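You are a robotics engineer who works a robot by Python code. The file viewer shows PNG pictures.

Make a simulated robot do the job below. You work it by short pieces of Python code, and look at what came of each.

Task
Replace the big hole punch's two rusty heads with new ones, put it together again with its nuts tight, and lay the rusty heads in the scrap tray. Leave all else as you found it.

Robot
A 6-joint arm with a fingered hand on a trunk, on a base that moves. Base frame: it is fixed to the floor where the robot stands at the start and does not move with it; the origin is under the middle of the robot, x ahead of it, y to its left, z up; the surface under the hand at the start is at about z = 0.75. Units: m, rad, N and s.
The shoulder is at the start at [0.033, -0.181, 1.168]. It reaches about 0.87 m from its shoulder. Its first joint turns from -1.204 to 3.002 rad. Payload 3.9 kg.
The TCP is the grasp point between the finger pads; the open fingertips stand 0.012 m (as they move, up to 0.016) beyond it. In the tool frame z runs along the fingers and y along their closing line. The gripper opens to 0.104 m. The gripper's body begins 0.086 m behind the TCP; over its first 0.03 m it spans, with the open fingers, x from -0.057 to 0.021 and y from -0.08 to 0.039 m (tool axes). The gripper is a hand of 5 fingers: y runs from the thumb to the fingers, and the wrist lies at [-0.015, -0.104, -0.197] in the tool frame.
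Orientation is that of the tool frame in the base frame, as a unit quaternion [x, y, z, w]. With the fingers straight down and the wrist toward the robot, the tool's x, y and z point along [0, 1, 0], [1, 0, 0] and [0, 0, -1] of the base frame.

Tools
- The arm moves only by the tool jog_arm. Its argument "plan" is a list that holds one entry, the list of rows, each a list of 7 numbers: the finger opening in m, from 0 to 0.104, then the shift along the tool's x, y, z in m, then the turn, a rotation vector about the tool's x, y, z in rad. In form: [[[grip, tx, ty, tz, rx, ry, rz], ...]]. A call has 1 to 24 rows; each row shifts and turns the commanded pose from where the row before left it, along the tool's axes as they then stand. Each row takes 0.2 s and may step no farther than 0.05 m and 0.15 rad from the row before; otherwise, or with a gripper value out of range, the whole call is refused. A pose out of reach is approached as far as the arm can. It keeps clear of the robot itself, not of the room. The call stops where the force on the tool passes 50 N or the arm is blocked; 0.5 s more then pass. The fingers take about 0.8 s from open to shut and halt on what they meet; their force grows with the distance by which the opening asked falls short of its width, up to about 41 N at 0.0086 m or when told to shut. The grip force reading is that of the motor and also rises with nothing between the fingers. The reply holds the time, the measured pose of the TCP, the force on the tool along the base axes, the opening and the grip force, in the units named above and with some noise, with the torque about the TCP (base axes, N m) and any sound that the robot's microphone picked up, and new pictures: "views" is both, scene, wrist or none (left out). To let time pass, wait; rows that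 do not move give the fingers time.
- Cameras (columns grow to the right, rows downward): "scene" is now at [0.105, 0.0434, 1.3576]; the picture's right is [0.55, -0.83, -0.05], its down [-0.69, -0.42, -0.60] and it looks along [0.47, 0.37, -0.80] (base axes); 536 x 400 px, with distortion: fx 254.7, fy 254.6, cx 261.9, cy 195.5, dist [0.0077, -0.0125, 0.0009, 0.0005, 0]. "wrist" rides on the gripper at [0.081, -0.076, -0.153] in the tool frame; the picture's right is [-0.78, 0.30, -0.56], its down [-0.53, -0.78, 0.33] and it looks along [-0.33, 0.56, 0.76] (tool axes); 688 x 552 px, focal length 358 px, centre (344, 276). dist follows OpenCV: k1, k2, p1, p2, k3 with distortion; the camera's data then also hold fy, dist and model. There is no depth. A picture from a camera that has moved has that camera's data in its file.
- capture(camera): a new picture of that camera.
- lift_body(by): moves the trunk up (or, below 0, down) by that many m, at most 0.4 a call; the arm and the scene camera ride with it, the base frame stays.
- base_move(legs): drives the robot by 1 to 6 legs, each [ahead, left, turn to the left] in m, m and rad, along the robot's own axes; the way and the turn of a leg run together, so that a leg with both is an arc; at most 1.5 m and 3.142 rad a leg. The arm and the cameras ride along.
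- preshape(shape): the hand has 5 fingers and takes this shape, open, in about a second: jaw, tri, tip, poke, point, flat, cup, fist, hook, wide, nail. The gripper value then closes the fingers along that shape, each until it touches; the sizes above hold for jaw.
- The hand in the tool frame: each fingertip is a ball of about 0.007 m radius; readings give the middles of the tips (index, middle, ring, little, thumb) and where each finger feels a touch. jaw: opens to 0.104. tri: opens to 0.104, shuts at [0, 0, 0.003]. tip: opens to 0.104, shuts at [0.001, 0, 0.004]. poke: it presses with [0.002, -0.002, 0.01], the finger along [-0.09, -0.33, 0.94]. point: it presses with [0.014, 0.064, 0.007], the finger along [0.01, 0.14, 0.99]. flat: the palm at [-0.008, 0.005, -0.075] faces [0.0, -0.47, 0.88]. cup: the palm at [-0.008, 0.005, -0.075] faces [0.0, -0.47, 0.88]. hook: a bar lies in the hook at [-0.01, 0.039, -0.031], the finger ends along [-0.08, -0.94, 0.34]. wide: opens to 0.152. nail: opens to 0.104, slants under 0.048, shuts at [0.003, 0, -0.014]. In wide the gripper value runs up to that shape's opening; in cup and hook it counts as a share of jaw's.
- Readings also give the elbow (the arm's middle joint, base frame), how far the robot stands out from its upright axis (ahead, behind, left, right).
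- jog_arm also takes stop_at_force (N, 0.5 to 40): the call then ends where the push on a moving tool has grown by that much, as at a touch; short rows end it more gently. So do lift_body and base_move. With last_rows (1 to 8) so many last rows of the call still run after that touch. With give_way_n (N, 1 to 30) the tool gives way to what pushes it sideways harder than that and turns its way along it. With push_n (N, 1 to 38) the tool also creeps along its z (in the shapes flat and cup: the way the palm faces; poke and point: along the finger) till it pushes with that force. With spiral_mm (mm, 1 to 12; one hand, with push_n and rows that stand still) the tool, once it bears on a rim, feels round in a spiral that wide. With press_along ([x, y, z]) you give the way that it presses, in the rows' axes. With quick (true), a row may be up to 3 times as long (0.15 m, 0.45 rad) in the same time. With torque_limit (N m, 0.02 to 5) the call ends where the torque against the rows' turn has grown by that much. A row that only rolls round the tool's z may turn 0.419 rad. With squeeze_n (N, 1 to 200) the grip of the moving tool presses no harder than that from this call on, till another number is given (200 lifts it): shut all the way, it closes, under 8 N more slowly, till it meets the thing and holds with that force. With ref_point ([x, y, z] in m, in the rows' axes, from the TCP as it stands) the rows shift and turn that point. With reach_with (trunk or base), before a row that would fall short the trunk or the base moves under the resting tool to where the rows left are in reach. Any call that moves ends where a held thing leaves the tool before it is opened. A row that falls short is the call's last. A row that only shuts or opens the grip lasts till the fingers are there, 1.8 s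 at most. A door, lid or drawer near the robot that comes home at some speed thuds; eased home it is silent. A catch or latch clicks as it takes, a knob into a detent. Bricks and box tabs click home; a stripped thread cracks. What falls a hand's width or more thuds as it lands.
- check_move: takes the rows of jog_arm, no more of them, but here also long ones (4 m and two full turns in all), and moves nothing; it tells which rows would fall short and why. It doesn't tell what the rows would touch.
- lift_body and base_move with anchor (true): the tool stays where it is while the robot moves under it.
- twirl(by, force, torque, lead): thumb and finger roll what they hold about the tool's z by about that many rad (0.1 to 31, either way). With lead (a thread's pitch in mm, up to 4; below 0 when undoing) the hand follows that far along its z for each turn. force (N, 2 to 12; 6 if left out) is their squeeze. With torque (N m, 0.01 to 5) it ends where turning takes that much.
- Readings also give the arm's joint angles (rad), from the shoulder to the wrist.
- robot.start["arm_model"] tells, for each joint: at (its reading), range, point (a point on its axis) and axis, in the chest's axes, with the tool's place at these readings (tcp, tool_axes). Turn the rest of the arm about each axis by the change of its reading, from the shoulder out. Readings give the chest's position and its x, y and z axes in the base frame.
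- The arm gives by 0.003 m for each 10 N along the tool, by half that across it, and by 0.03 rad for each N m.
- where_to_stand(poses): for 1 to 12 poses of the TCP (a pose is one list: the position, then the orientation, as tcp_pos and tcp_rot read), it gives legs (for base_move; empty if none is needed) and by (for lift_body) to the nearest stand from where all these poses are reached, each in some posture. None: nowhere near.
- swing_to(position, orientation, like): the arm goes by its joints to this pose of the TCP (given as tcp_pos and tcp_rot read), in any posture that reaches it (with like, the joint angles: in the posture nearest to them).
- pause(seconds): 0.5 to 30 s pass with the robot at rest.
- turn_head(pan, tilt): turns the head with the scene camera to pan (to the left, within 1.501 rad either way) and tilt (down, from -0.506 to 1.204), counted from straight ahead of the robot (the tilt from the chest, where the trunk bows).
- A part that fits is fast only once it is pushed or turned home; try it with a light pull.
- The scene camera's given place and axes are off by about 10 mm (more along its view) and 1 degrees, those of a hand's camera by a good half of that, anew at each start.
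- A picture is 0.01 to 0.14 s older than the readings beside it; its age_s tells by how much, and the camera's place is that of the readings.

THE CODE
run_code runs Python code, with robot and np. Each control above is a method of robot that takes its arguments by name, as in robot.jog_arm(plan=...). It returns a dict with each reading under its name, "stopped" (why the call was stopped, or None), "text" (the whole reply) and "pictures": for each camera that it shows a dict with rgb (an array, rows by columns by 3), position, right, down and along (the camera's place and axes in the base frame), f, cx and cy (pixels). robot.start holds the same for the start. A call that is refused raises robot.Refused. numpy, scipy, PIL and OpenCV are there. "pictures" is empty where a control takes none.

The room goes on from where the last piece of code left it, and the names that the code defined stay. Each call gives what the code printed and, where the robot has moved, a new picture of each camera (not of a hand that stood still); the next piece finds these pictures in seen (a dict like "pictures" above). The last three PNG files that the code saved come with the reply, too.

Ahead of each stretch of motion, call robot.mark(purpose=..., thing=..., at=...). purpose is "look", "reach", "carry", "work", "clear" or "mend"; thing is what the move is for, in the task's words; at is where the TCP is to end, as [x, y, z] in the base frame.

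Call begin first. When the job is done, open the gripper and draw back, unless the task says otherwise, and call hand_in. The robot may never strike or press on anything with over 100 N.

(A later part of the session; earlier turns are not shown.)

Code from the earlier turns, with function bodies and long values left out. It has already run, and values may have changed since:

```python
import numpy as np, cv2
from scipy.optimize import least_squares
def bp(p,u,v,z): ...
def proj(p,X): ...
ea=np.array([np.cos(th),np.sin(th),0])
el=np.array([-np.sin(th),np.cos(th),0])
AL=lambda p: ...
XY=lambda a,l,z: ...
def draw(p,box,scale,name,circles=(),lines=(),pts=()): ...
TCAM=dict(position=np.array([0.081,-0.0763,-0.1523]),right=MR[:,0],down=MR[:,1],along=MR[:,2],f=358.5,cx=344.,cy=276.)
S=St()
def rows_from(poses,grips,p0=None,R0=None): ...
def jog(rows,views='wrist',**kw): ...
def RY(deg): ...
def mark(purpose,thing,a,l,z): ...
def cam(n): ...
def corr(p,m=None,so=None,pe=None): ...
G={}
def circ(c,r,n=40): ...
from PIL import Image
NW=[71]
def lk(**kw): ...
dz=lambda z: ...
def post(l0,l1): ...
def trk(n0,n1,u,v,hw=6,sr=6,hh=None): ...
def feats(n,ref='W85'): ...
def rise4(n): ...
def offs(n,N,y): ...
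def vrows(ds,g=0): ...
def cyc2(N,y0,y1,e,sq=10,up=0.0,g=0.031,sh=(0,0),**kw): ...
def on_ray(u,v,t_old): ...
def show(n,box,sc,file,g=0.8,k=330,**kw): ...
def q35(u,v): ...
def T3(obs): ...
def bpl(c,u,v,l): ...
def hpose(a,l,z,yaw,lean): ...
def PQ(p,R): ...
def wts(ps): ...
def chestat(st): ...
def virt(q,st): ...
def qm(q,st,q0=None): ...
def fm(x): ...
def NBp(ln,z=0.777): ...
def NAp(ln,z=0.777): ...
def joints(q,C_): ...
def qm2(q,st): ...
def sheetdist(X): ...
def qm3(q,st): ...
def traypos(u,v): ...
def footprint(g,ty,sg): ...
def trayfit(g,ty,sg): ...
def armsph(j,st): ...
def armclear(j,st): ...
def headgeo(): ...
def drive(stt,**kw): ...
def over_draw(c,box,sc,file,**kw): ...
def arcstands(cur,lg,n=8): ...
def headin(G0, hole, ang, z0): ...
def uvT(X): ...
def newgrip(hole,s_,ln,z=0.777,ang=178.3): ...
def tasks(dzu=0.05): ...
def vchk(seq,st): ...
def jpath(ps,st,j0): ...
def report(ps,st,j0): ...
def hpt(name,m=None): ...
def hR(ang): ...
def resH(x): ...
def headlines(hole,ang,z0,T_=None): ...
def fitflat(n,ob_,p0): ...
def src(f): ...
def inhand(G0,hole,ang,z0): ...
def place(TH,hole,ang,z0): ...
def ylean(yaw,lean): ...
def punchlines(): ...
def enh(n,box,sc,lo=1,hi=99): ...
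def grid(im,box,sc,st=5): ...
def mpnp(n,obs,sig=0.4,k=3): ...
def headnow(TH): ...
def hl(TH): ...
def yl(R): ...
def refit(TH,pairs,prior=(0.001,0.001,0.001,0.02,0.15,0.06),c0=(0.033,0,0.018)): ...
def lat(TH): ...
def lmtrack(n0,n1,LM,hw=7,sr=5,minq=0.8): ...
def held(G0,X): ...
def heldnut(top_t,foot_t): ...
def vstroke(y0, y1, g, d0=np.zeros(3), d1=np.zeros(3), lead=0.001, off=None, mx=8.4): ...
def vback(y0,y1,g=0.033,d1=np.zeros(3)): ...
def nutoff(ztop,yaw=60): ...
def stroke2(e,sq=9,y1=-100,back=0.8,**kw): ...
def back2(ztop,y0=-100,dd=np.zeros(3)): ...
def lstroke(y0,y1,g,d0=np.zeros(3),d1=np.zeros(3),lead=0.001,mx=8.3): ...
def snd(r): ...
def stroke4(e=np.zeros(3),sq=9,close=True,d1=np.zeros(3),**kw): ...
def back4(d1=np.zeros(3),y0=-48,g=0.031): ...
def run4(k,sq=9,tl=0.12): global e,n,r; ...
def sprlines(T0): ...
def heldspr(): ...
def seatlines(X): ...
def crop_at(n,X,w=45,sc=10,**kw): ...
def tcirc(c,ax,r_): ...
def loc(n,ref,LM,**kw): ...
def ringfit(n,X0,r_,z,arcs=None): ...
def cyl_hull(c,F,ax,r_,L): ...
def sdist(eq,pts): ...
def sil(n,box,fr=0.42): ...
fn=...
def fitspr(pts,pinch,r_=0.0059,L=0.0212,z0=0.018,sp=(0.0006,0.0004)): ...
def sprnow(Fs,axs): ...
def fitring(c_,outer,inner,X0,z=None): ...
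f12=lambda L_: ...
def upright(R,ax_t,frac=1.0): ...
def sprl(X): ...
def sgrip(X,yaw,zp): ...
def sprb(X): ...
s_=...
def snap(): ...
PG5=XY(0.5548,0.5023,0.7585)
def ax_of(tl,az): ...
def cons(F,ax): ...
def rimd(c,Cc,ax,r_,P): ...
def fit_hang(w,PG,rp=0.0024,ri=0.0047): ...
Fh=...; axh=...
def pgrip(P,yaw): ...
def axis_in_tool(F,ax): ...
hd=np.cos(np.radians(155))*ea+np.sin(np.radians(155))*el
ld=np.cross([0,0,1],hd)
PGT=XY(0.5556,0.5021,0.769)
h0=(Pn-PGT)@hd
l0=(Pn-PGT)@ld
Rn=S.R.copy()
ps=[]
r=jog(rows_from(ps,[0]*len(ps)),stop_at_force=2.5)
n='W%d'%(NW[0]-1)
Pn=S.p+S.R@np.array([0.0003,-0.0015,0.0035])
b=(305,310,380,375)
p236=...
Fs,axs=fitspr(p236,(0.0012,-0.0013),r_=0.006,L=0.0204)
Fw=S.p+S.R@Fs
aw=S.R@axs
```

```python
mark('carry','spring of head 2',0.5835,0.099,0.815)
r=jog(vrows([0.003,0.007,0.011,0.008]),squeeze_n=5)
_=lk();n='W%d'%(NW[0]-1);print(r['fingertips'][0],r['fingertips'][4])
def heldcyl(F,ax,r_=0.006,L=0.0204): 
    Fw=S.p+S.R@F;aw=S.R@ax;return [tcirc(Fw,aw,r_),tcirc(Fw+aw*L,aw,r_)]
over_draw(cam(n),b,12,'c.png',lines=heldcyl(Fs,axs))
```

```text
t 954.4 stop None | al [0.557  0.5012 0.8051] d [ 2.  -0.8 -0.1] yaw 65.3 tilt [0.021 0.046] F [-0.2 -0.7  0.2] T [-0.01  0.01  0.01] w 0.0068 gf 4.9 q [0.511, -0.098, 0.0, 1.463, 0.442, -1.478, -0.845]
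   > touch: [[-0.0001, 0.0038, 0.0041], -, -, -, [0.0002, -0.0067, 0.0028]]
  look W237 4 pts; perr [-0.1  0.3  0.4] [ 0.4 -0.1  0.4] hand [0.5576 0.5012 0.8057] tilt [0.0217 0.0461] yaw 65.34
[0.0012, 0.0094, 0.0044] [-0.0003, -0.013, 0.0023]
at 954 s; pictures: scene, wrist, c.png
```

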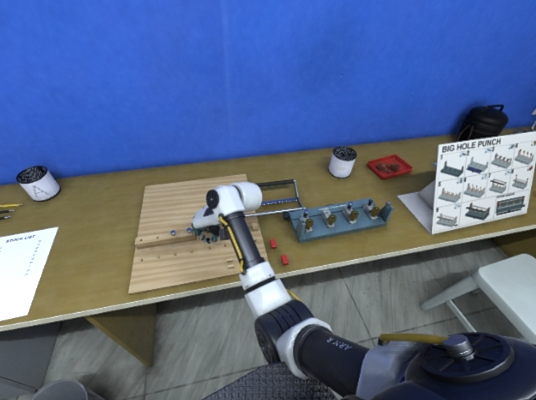

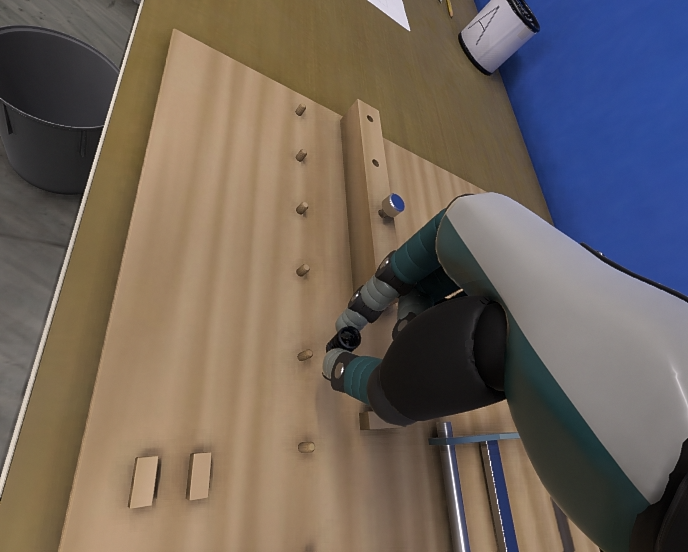

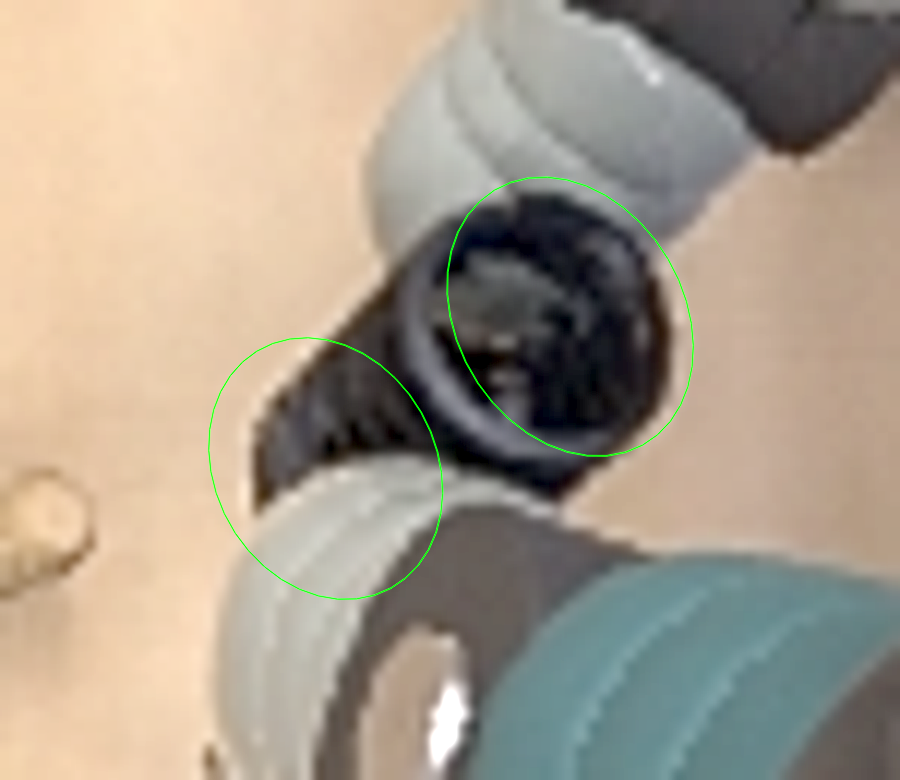

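```python
def fitspr(pts,pinch,rim=None,r_=0.006,L=0.0204,z0=0.018,sp=(0.0006,0.0004)):
    tc=corr(TCAM);pts=np.array(pts)
    def get(x):
        ax=np.array([x[3],x[4],-1.]);ax/=np.linalg.norm(ax);return x[:3],ax
    def fn(x):
        F,ax=get(x);q=F+ax*((0.0035-F[2])/ax[2])
        rr_=[] if rim is None else rimd(tc,F+ax*L,ax,r_-0.0003,np.array(rim))/0.5
        return np.r_[sdist(cyl_hull(tc,F,ax,r_,L),pts)/0.4,rr_,(q[0]-pinch[0])/sp[0],(q[1]-pinch[1])/sp[1],x[3:]/0.3]
    s_=least_squares(fn,[pinch[0],pinch[1],z0,0,0],x_scale=[.001,.001,.001,.05,.05]);F,ax=get(s_.x)
    J=s_.jac;sd=np.sqrt(np.diag(np.linalg.inv(J.T@J)))
    print('foot tool',(F*1000).round(1),'ax',ax.round(3),'sd',(sd*[1000,1000,1000,57,57]).round(1),'res',(np.std(s_.fun[:-4])*0.4).round(2));return F,ax
f12=lambda L_:[(305+u/12,310+v/12) for u,v in L_]
Fs,axs=fitspr(f12([(540,193),(620,222),(665,295),(670,350),(650,415),(600,458),(470,210),(400,262),(330,335),(270,400),(253,450),(255,505),(560,500)]),(0.0003,-0.0016),rim=f12([(402,330),(430,410),(500,462)]))
Fw=S.p+S.R@Fs;aw=S.R@axs;print(AL(Fw),'tilt',np.degrees(RY(65).T@aw)[:2].round(1))
over_draw(cam(n),(290,310,380,375),11,'c.png',lines=heldcyl(Fs,axs)+[circ(PGT,0.0024)])
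```

```text
foot tool [-2.9 -1.6 14.6] ax [ 0.263 -0.007 -0.965] sd [0.3 0.4 0.7 0.6 1. ] res 0.38
[0.5599 0.4993 0.791 ] tilt [15.  -3.3]
at 954 s; pictures: c.png
```

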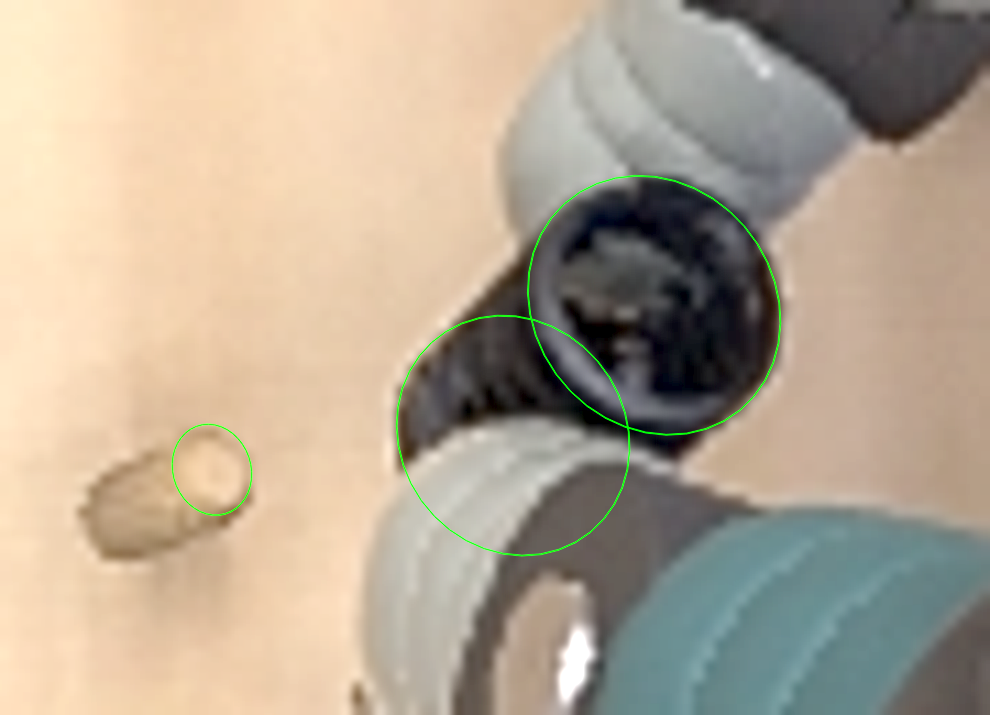

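```python
mark('mend','spring of head 2',0.556,0.502,0.776)
Rn=S.R.copy();PG=bp(cam(n),290+213/11,310+474/11,0.769);print(AL(PG))
pA=PG-Rn@Fs                      # foot on the peg's top
pB=PG*[1,1,0]+dz(0.7605+0.011)-Rn@np.array([0.0003,-0.0016,0.0036])
ps=[(S.p*0.65+0.35*(pA+dz(0.008))+dz(0.001),Rn),(pA+dz(0.010),Rn),(pA+dz(0.004),Rn),(pA+dz(0.001),Rn),(pA+dz(-0.002),Rn),((pA+dz(-0.002))*0.6+0.4*pB,Rn),((pA+dz(-0.002))*0.25+0.75*pB,Rn),(pB,Rn)]
for p,R in ps: print(AL(p))
r=jog(rows_from(ps,[0]*len(ps)),stop_at_force=1.5)
_=lk();n='W%d'%(NW[0]-1);print(r['fingertips'][0],r['fingertips'][4])
over_draw(cam(n),b,12,'c.png',lines=sprb(PG))
```

```text
[0.5557 0.5018 0.769 ]
[0.5561 0.5021 0.8018]
[0.5534 0.5038 0.7937]
[0.5534 0.5038 0.7877]
[0.5534 0.5038 0.7847]
[0.5534 0.5038 0.7817]
[0.5546 0.5035 0.7791]
[0.5557 0.5032 0.7768]
[0.5565 0.503  0.7752]
t 956.5 stop None | al [0.5567 0.5039 0.7758] d [ 1.4 -0.3 -1.1] yaw 65.5 tilt [0.022 0.047] F [ 0.4 -0.3  1.6] T [-0.01  0.02  0.  ] w 0.0061 gf 5.6 q [0.499, -0.098, 0.0, 1.386, 0.449, -1.398, -0.887]
   > touch: [[0.0014, 0.0052, 0.0037], -, -, -, [0.0013, -0.0075, 0.0036]]
  look W238 4 pts; perr [ 0.1 -0.2 -0.1] [-0.   0.1 -0.2] hand [0.5573 0.5036 0.7752] tilt [0.0215 0.0473] yaw 65.44
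[0.0013, 0.0093, 0.0042] [0.0015, -0.0123, 0.0033]
at 956 s; pictures: scene, wrist, c.png
```

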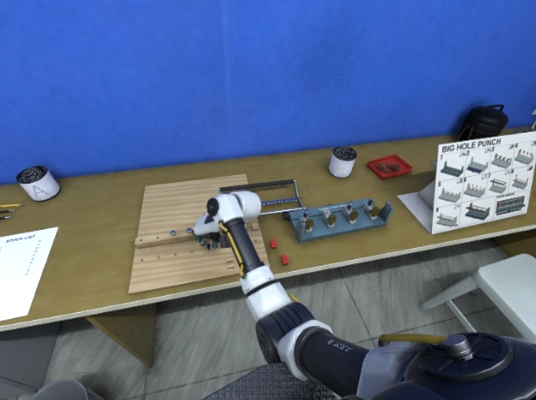

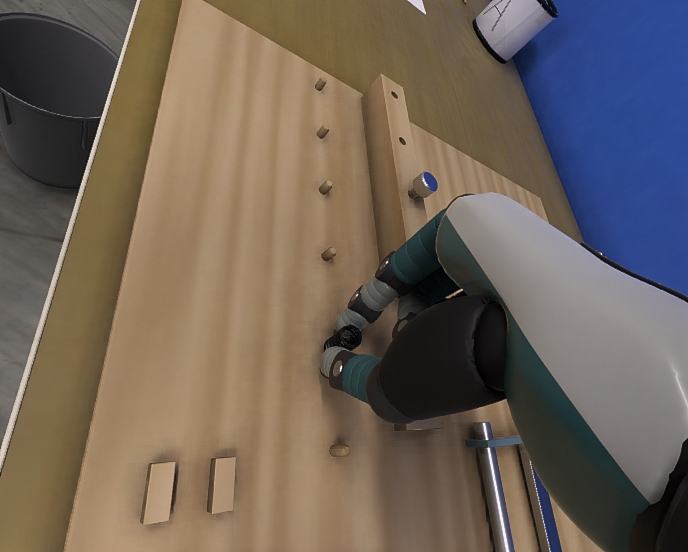

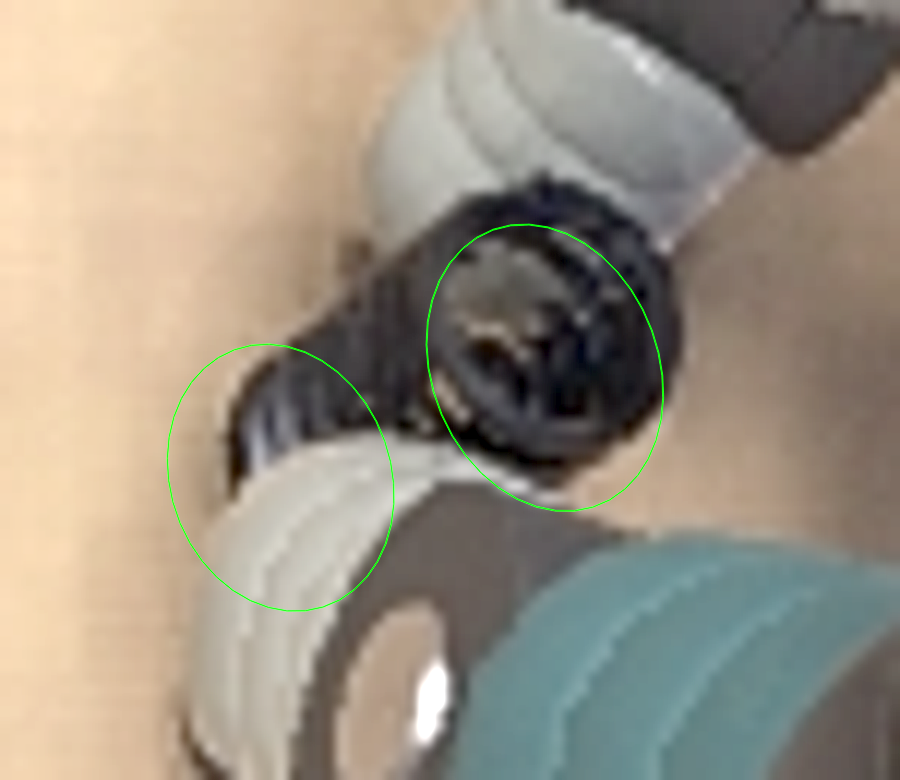

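```python
import inspect
print(AL(S.p), yl(S.R), S.grip)
print(NW)
```

```text
[0.5573 0.5036 0.7752] (np.float64(65.4), np.float64(-0.0)) 0.0
[239]
at 956 s; pictures: none, as the robot has not moved
```

```python
mark('mend','spring of head 2',0.5573,0.5036,0.7752)
r=jog([[0.023,0,0,0,0,0,0]])
_=lk();n='W%d'%(NW[0]-1);print(n)
im,b=crop_at(n,XY(0.5557,0.5018,0.768),w=60,sc=8,lines=sprb(XY(0.5557,0.5018,0.7585)))
from PIL import Image
Image.fromarray(im).save('a.png');print(b)
```

```text
t 958.0 stop None | al [0.5562 0.5039 0.7748] d [ 1.5 -0.1 -0.6] yaw 65.4 tilt [0.022 0.047] F [ 0.2  0.4 -0.1] T [-0.    0.02  0.01] w 0.0205 gf 0.0 q [0.497, -0.098, 0.0, 1.386, 0.449, -1.396, -0.887]
   > mean force: [-0.01, -0.14, 0.29]
  look W239 4 pts; perr [ 0. -0.  0.] [ 0.1  0.  -0.2] hand [0.5569 0.5039 0.7747] tilt [0.021  0.0469] yaw 65.37
W239
(279, 285, 399, 405)
at 958 s; pictures: scene, wrist, a.png
```

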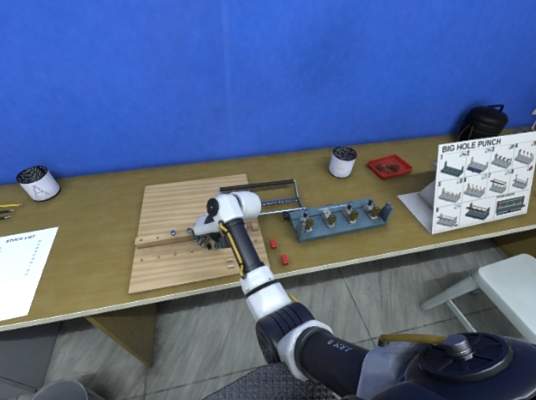

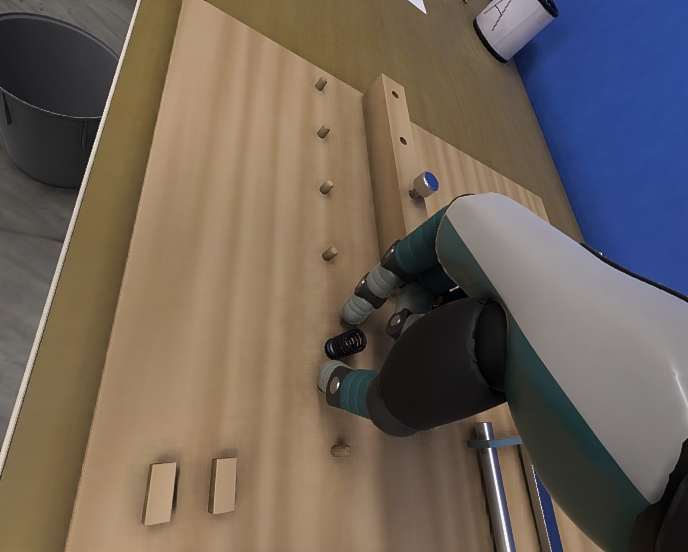

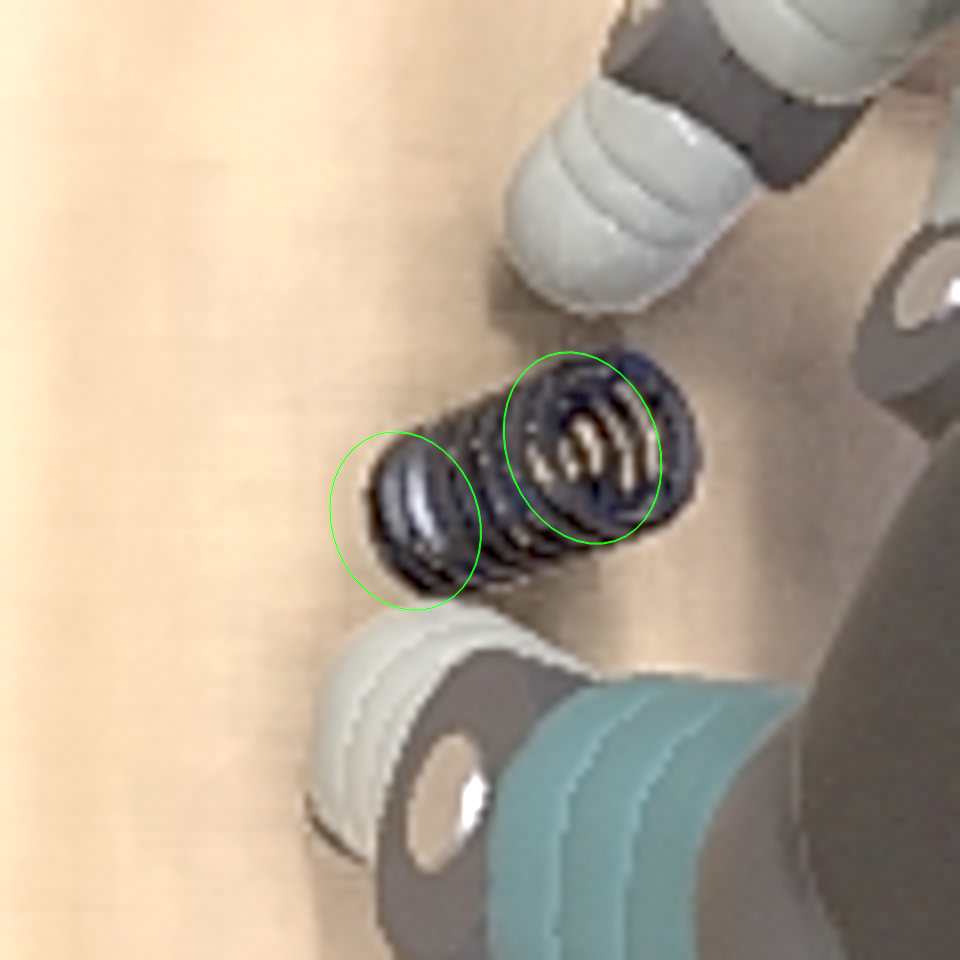

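```python
n='W239';c=cam(n)
b=(279,285,399,405)
op=np.array([(366,505),(372,470),(392,445),(440,420),(500,392),(560,361),(610,347),(655,360),(688,400),(701,450),(692,497),(660,532),(600,552),(520,578),(455,597),(420,590),(385,555)])/8+np.array(b[:2])
# check pixel convention of draw
```

```text
at 958 s; pictures: none, as the robot has not moved
```

```python
def fitstand(n,op,z0=0.7585,X0=(0.5557,0.5018),r_=0.006,L=0.0204):
    c=cam(n)
    def fn(x): return sdist(cyl_hull(c,XY(x[0],x[1],z0),np.array([0,0,1.]),r_,L),op)
    s_=least_squares(fn,list(X0),x_scale=[.001,.001]);print('stand',s_.x.round(4),'res',np.std(s_.fun).round(2),np.mean(s_.fun).round(2));return XY(s_.x[0],s_.x[1],z0)
Xs2=fitstand('W239',op)
print('in tool',(S.R.T@(Xs2*[1,1,0]+dz(0.7725)-S.p)*1000).round(1))
tp=sgrip(Xs2,65.4,0.7725);print(AL(tp[0]),AL(tp[1][:,2]),AL(S.p),AL(S.R[:,2]))
print(S.r['fingertips'])
im,b=crop_at('W239',XY(0.5557,0.5018,0.768),w=60,sc=8,lines=sprb(Xs2));Image.fromarray(im).save('a.png')
```

```text
stand [0.5589 0.5025] res 0.3 0.0
in tool [-2.4 -0.5  2.2]
[0.5593 0.5028 0.7762] [ 0.0229  0.05   -0.9985] [0.5569 0.5039 0.7747] [ 0.021   0.0469 -0.9987]
[[0.0, 0.0189, 0.005], [-0.0078, -0.0037, -0.0493], [-0.0247, -0.0057, -0.0556], [-0.0368, -0.0084, -0.0616], [-0.0003, -0.0203, 0.0029]]
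at 958 s; pictures: a.png
```

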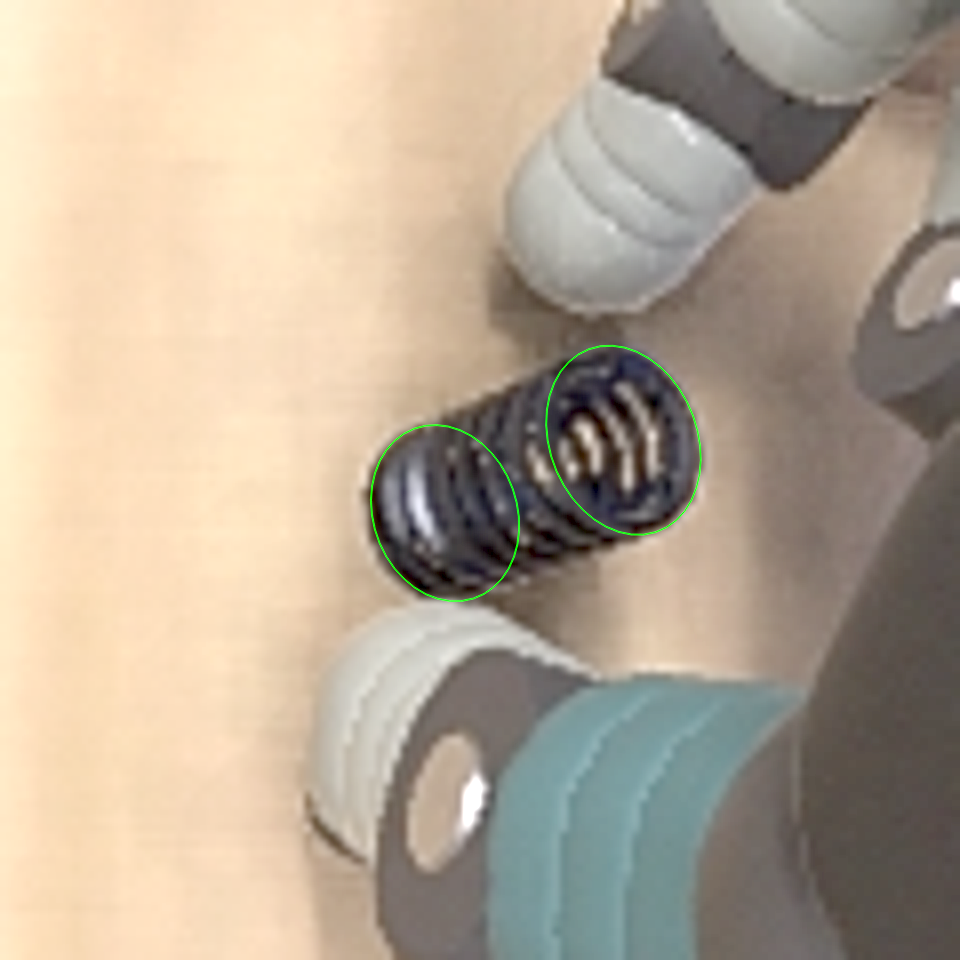

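```python
PGb=XY(0.5557,0.5018,0.7585)
im,b=crop_at('W239',XY(0.5557,0.5018,0.768),w=35,sc=14,lines=[circ(PGb,0.0025),circ(PGb+dz(0.0105),0.0025)]);Image.fromarray(im).save('a.png')
pl=[]
for k in range(-1,5):
    X=XY(0.5557,0.5018+0.05*k,0.7585);pl+=[circ(X,0.0025),circ(X+dz(0.0105),0.0025)]
im=draw(cam('W239'),(280,160,400,480),3.3,'b.png',lines=pl)
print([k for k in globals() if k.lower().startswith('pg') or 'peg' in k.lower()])
```

```text
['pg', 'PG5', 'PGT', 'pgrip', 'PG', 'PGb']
at 958 s; pictures: a.png, b.png
```

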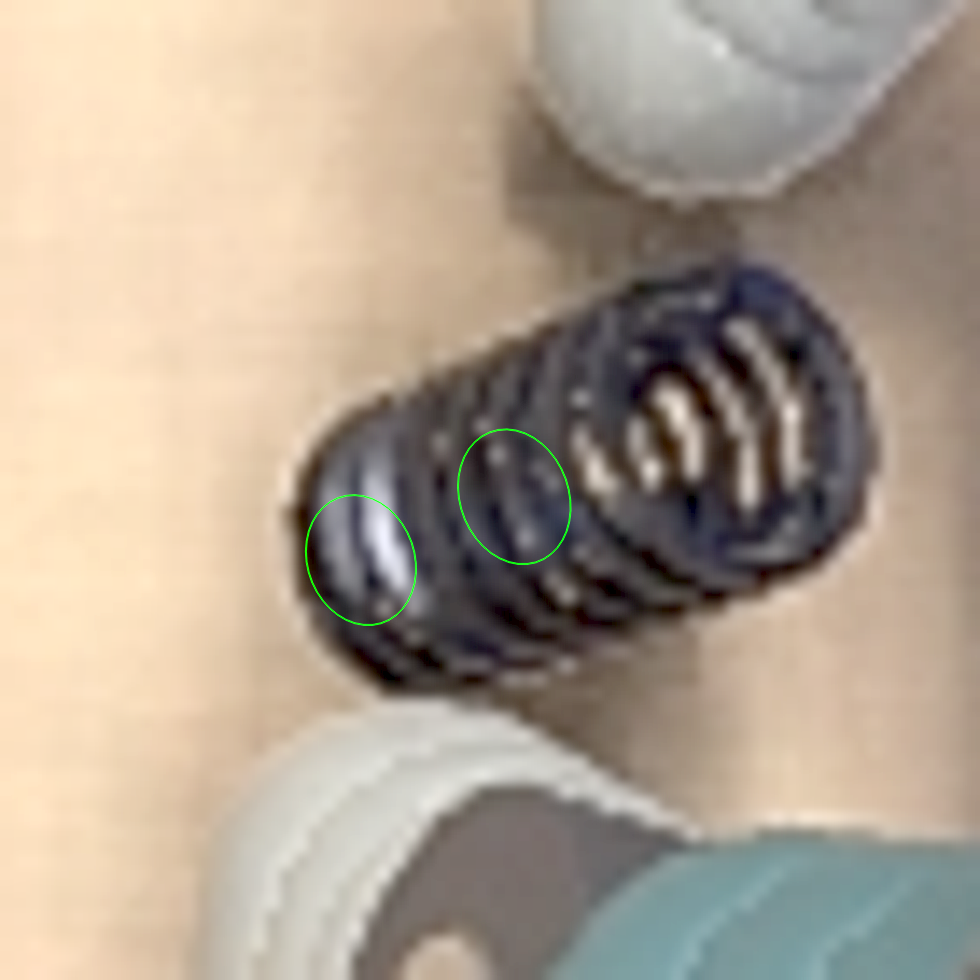

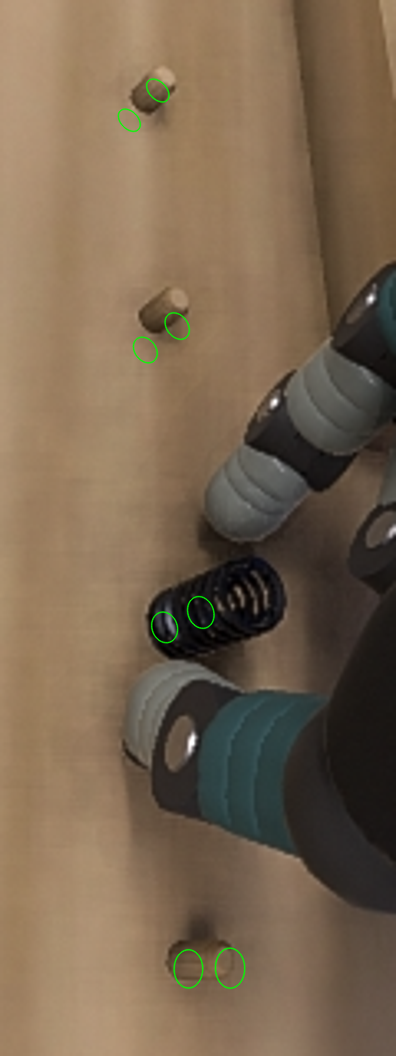

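```python
ims=[]
for (u,v) in [(322,83),(324,131),(327,187),(330,254),(341,450)]:
    bx=(u-16,v-16,u+16,v+16)
    ims.append(grid(enh('W239',bx,10,40,200),bx,10))
print([np.array(i).shape for i in ims])
ims=[np.array(i) for i in ims]
Image.fromarray(np.vstack([np.hstack(ims[:3]),np.hstack(ims[3:]+[ims[0]*0])])).save('a.png')
print(AL(PG5),AL(PGT),AL(PG) if len(PG)==3 else PG)
c=cam('W239')
def fn(x):
    ax=np.array([x[3],x[4],1.]);ax/=np.linalg.norm(ax)
    return np.r_[sdist(cyl_hull(c,XY(x[0],x[1],x[2]),ax,0.006,0.0204),op)/0.3,x[3:]/0.2]
s_=least_squares(fn,[0.5589,0.5025,0.7585,0,0],x_scale=[.001,.001,.001,.05,.05]);print(s_.x.round(4),np.sqrt(np.diag(np.linalg.inv(s_.jac.T@s_.jac))).round(4))
```

```text
Traceback (most recent call last):
  File "code274", line 4, in <module>
    ims.append(grid(enh('W239',bx,10,40,200),bx,10))
                    ~~~^^^^^^^^^^^^^^^^^^^^^
  File "code182", line 4, in enh
    g=im.mean(2);a_,b_=np.percentile(g,[lo,hi]);return np.clip((im-a_)/(b_-a_)*255,0,255).astype(np.uint8)
                       ~~~~~~~~~~~~~^^^^^^^^^^^
ValueError: Percentiles must be in the range [0, 100]
at 958 s; pictures: none, as the robot has not moved
```

```python
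ims=[]
for (u,v) in [(322,83),(324,131),(327,187),(330,254),(341,450)]:
    bx=(u-16,v-16,u+16,v+16)
    ims.append(grid(enh('W239',bx,10,0.5,99.9),bx,10))
ims=[np.array(i) for i in ims]
Image.fromarray(np.vstack([np.hstack(ims[:3]),np.hstack(ims[3:]+[ims[0]*0])])).save('a.png')
print(PG5,PGT,PG)
c=cam('W239')
def fn(x):
    ax=np.array([x[3],x[4],1.]);ax/=np.linalg.norm(ax)
    return np.r_[sdist(cyl_hull(c,XY(x[0],x[1],x[2]),ax,0.006,0.0204),op)/0.3,x[3:]/0.2]
s_=least_squares(fn,[0.5589,0.5025,0.7585,0,0],x_scale=[.001,.001,.001,.05,.05]);print(s_.x.round(4),np.sqrt(np.diag(np.linalg.inv(s_.jac.T@s_.jac))).round(4))
```

```text
[0.4168 0.6216 0.7585] [0.4176 0.6216 0.769 ] [0.4178 0.6214 0.769 ]
[0.5597 0.5029 0.7569 0.0396 0.0172] [0.0009 0.0004 0.0015 0.0257 0.0176]
at 958 s; pictures: a.png
```

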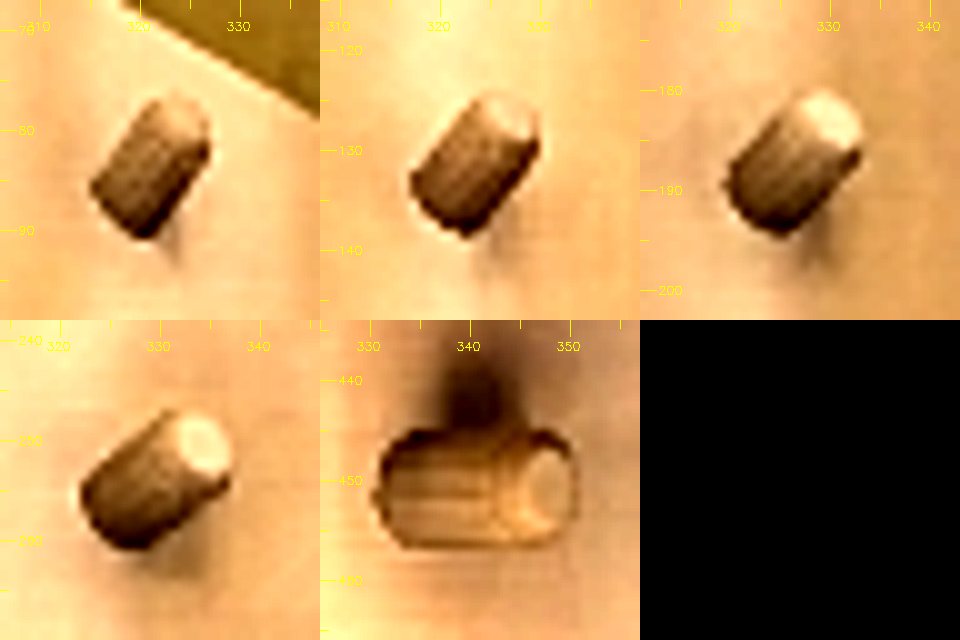

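```python
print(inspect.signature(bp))
T=[(324.0,78.7),(326.8,126.7),(329.8,182.7),(334.2,250.3),(347.8,450.0)]
Bs=[(318.5,87.3),(323.0,134.7),(324.3,190.0),(326.7,256.0),(335.0,451.0)]
for t,b_ in zip(T,Bs):
    print(AL(np.ravel(bp(c,t,0.769))),AL(np.ravel(bp(c,b_,0.7585))))
```

```text
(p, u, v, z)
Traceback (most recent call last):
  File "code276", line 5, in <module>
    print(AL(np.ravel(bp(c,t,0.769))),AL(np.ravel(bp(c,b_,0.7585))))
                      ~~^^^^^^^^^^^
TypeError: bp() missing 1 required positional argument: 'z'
at 958 s; pictures: none, as the robot has not moved
```

```python
for t,b_ in zip(T,Bs):
    print(AL(np.ravel(bp(c,*t,0.769))),AL(np.ravel(bp(c,*b_,0.7585))))
```

```text
[0.5605 0.703  0.769 ] [0.5622 0.7064 0.7585]
[0.5591 0.6544 0.769 ] [0.5628 0.6581 0.7585]
[0.5576 0.6061 0.769 ] [0.5602 0.6084 0.7585]
[0.5566 0.5574 0.769 ] [0.5582 0.5589 0.7585]
[0.5548 0.4532 0.769 ] [0.5547 0.453  0.7585]
at 958 s; pictures: none, as the robot has not moved
```

```python
mark('reach','spring of head 2',0.5593,0.5028,0.7762)
d=S.R.T@(tp[0]-S.p);print((d*1000).round(1))
r=jog([[0.023]+list(d*0.95)+[0,0,0]])
_=lk();n='W%d'%(NW[0]-1);print(n)
u=proj(cam(n),Xs2+dz(0.01))[0];print(u)
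im,b=crop_at(n,Xs2+dz(0.01),w=45,sc=10,lines=sprb(Xs2));Image.fromarray(im).save('a.png');print(b)
print('in tool',(S.R.T@(Xs2*[1,1,0]+dz(0.7725)-S.p)*1000).round(1))
```

```text
[-2.6  0.1 -1.6]
t 958.6 stop None | al [0.5586 0.5026 0.7764] d [ 1.1  0.  -0. ] yaw 65.3 tilt [0.021 0.047] F [ 0.5  0.3 -0.7] T [-0.02  0.04 -0.02] w 0.0205 gf 0.1 q [0.504, -0.094, 0.0, 1.381, 0.452, -1.398, -0.885]
  look W240 4 pts; perr [0.1 0.1 0.4] [ 0.5 -0.1 -0. ] hand [0.559  0.5029 0.7765] tilt [0.0215 0.0472] yaw 65.39
W240
[339.7065 343.3756]
(294, 298, 384, 388)
in tool [-0.1 -0.6  4. ]
at 959 s; pictures: scene, wrist, a.png
```

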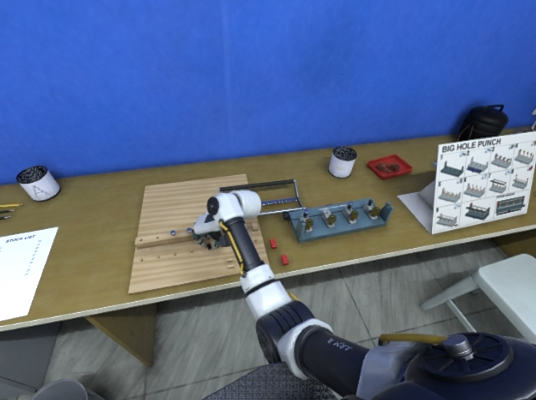

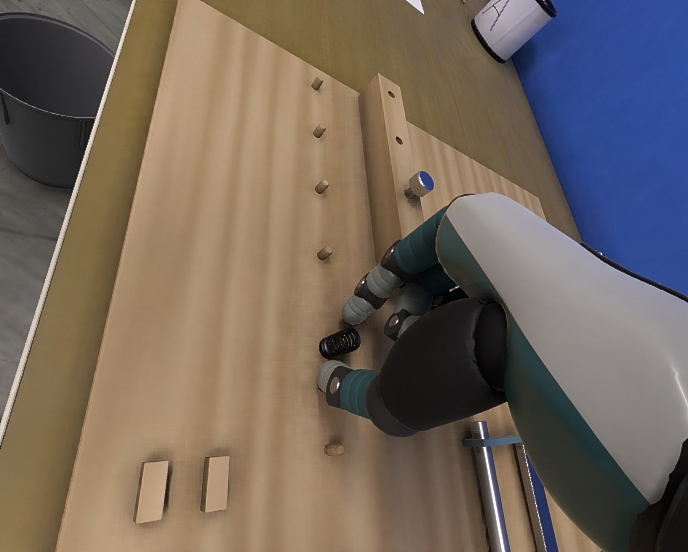

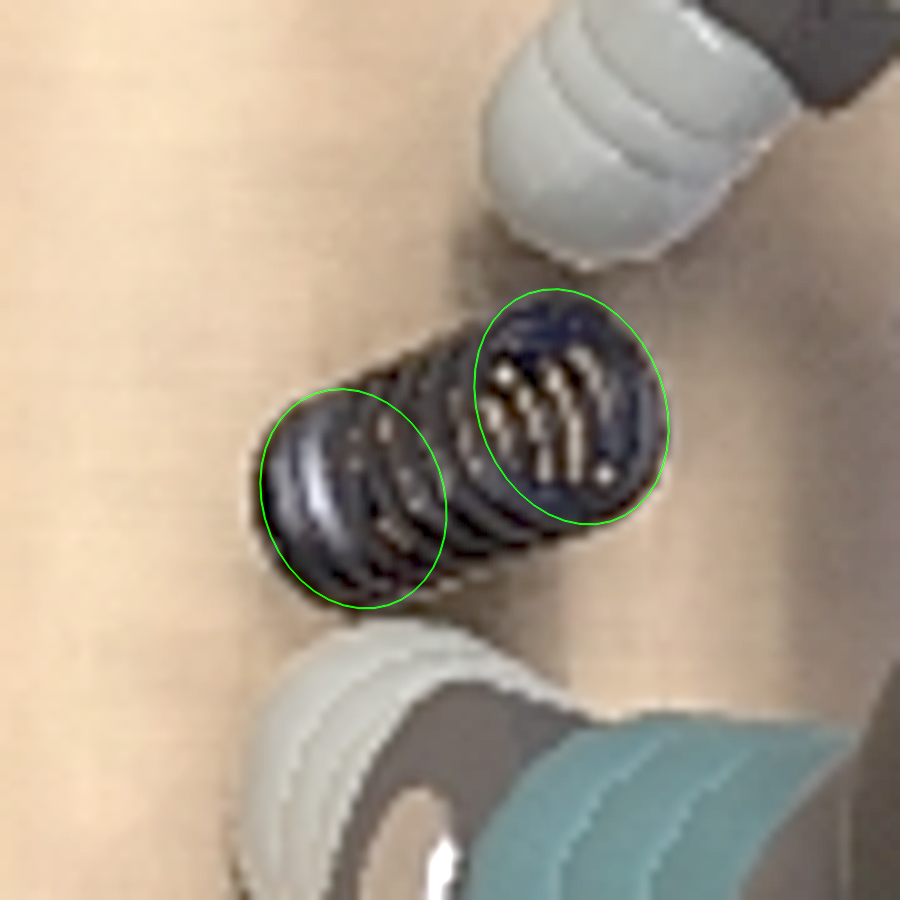

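```python
r=jog([[0,0,0,0,0,0,0]],squeeze_n=4)
_=lk();n='W%d'%(NW[0]-1);print(n, r['fingertips'])
im,b=crop_at(n,Xs2+dz(0.01),w=45,sc=10,lines=sprb(Xs2));Image.fromarray(im).save('a.png');print(b)
```

```text
t 959.9 stop None | al [0.5583 0.5027 0.7767] d [1.1 0.2 0.1] yaw 65.4 tilt [0.021 0.046] F [-0.3  0.4  0.2] T [ 0.03  0.01 -0.01] w 0.0003 gf 4.4 q [0.504, -0.094, 0.0, 1.382, 0.452, -1.4, -0.885]
   > mean force: [-0.06, 0.63, 0.67]
   > touch: [[0.0007, 0.002, 0.0056], -, -, -, [0.0009, -0.01, 0.0038]]
  look W241 4 pts; perr [0.1 0.2 0.4] [ 0.5 -0.1 -0.1] hand [0.5587 0.5031 0.7769] tilt [0.0205 0.0471] yaw 65.37
W241 [[0.0018, 0.0075, 0.0044], [-0.0077, -0.0038, -0.0525], [-0.0254, -0.0067, -0.0599], [-0.0357, -0.0076, -0.0644], [-0.0009, -0.0146, 0.0039]]
(294, 299, 384, 389)
at 960 s; pictures: scene, wrist, a.png
```

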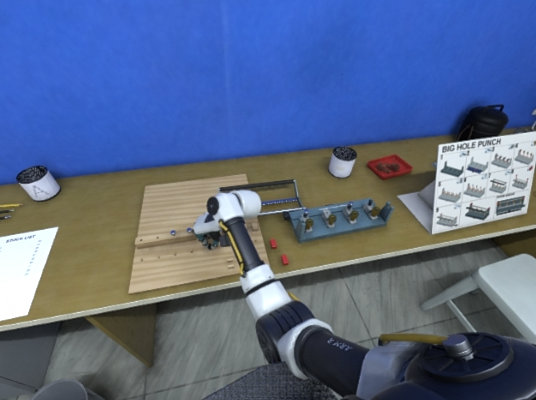

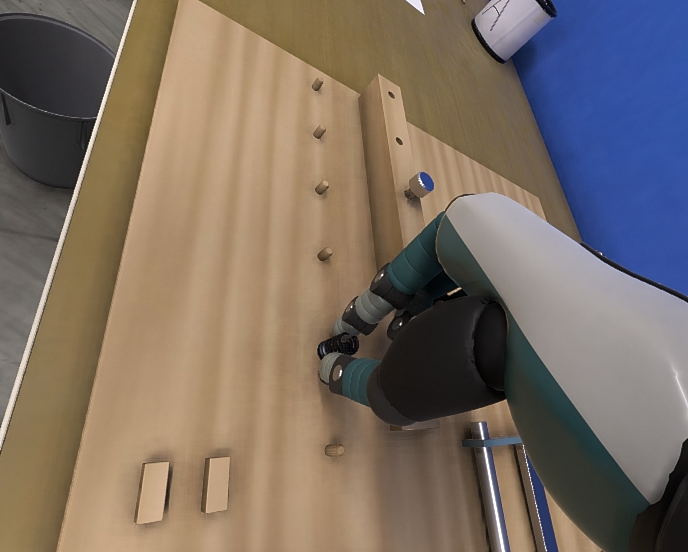

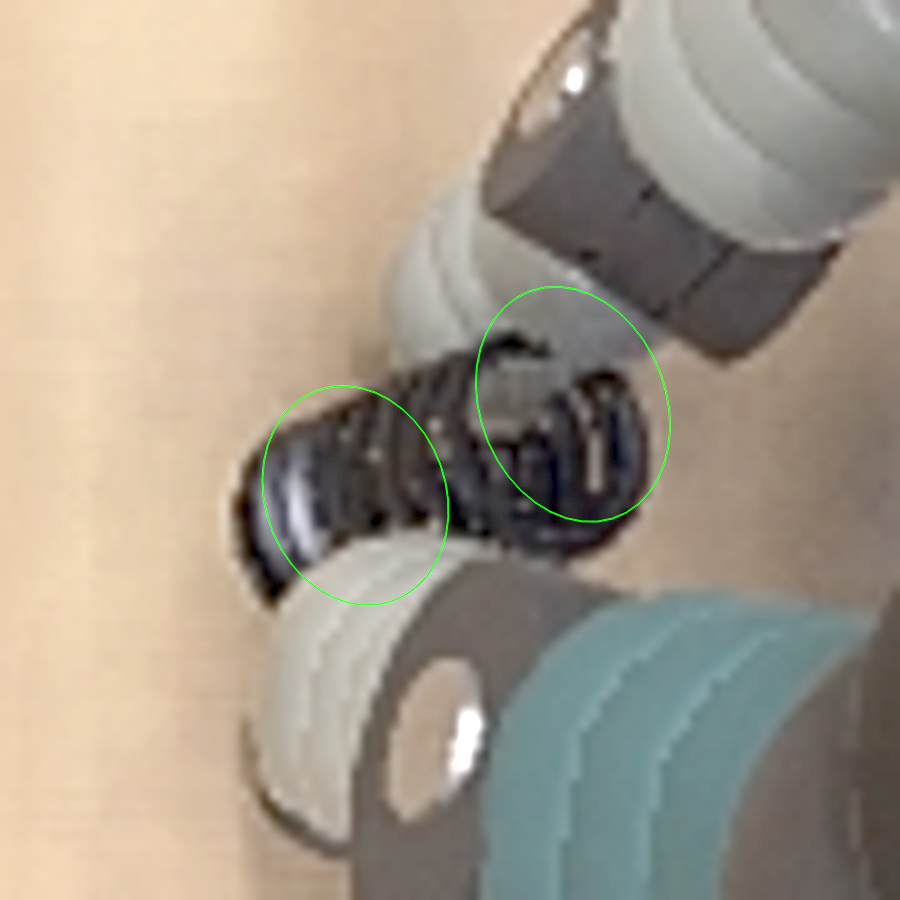

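```python
mark('carry','spring of head 2',0.5845,0.099,0.82)
r=jog(vrows([0.003,0.005,0.007,0.007]),squeeze_n=5)
_=lk();n='W%d'%(NW[0]-1);print(n, r['fingertips'])
bx=(294,299,384,389)
im=draw(cam(n),bx,10,None);im=np.clip((im/255.)**0.6*340,0,255).astype(np.uint8);Image.fromarray(im).save('a.png')
```

```text
t 961.2 stop None | al [0.5574 0.5024 0.7982] d [0.6 0.8 0.2] yaw 65.4 tilt [0.021 0.046] F [-0.6  0.   0.1] T [-0.01 -0.02  0.  ] w 0.0063 gf 5.0 q [0.51, -0.099, 0.0, 1.442, 0.442, -1.459, -0.855]
   > touch: [[0.001, 0.0041, 0.0038], -, -, -, [0.0005, -0.0063, 0.0028]]
  look W242 4 pts; perr [ 0.2 -0.2  0. ] [ 0.  -0.  -0.2] hand [0.5579 0.5026 0.7985] tilt [0.0211 0.0461] yaw 65.32
W242 [[0.0012, 0.0087, 0.0046], [-0.0078, -0.0034, -0.0567], [-0.0245, -0.0048, -0.064], [-0.0367, -0.0057, -0.0685], [0.0004, -0.0125, 0.0031]]
at 961 s; pictures: scene, wrist, a.png
```

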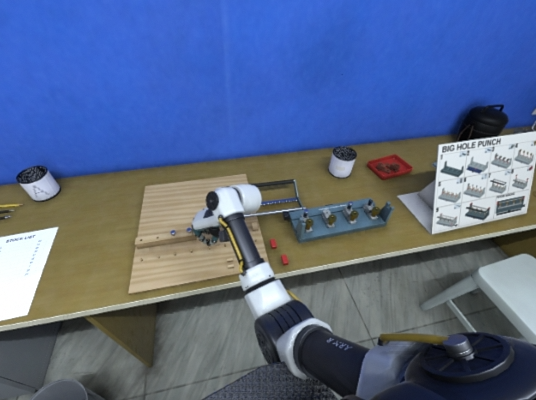

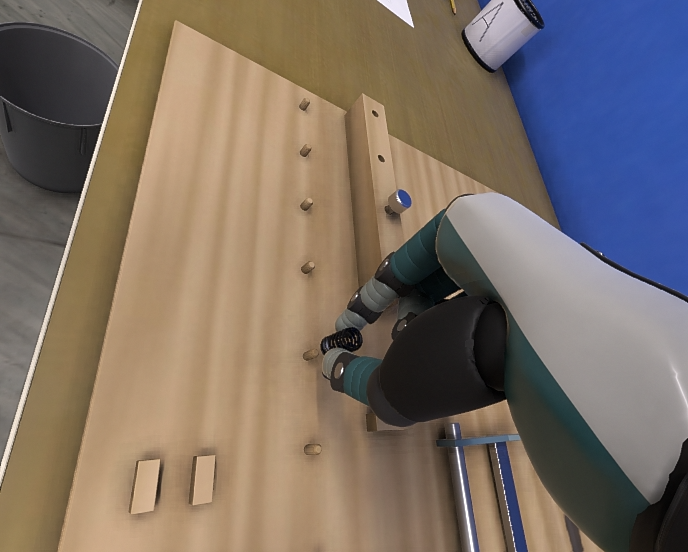

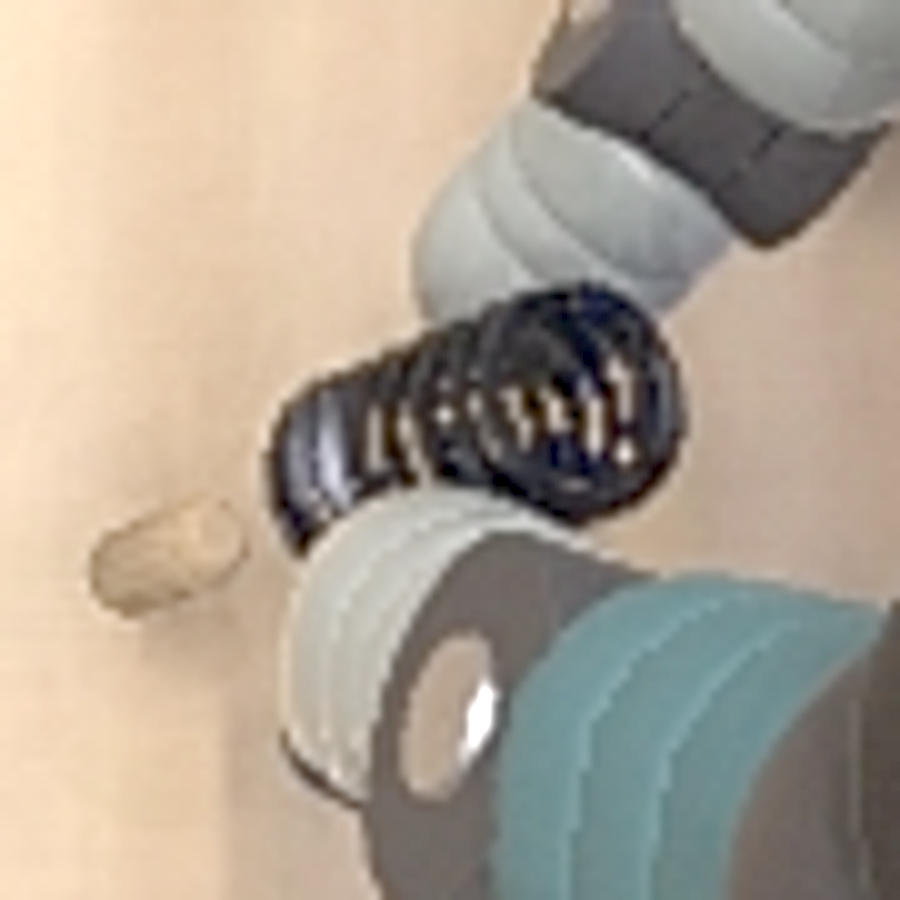

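```python
bx=(294,299,384,389)
op=np.array([(300,552),(276,520),(267,470),(274,425),(300,390),(350,366),(420,335),(480,312),(545,289),(595,283),(640,305),(672,350),(686,410),(672,470),(635,508),(580,526)])/10+np.array(bx[:2])
F,ax=fitspr(op,(0.0007,-0.0013))
print('world axis',AL(S.R@ax))
im=draw(cam('W242'),bx,10,None,lines=heldcyl(F,ax));Image.fromarray(np.clip((im/255.)**0.6*340,0,255).astype(np.uint8)).save('a.png')
print(AL(G['spr2'][0]),yl(G['spr2'][1]),AL(G['pin2'][0]),yl(G['pin2'][1]))
```

```text
foot tool [ 0.7 -1.8 15.8] ax [-0.029  0.044 -0.999] sd [0.3 0.3 0.6 0.8 0.9] res 0.21
world axis [ 0.0236 -0.0179  0.9996]
[0.5831 0.0991 0.8177] (np.float64(45.0), np.float64(-0.0)) [0.5843 0.0988 0.828 ] (np.float64(30.1), np.float64(0.4))
at 961 s; pictures: a.png
```

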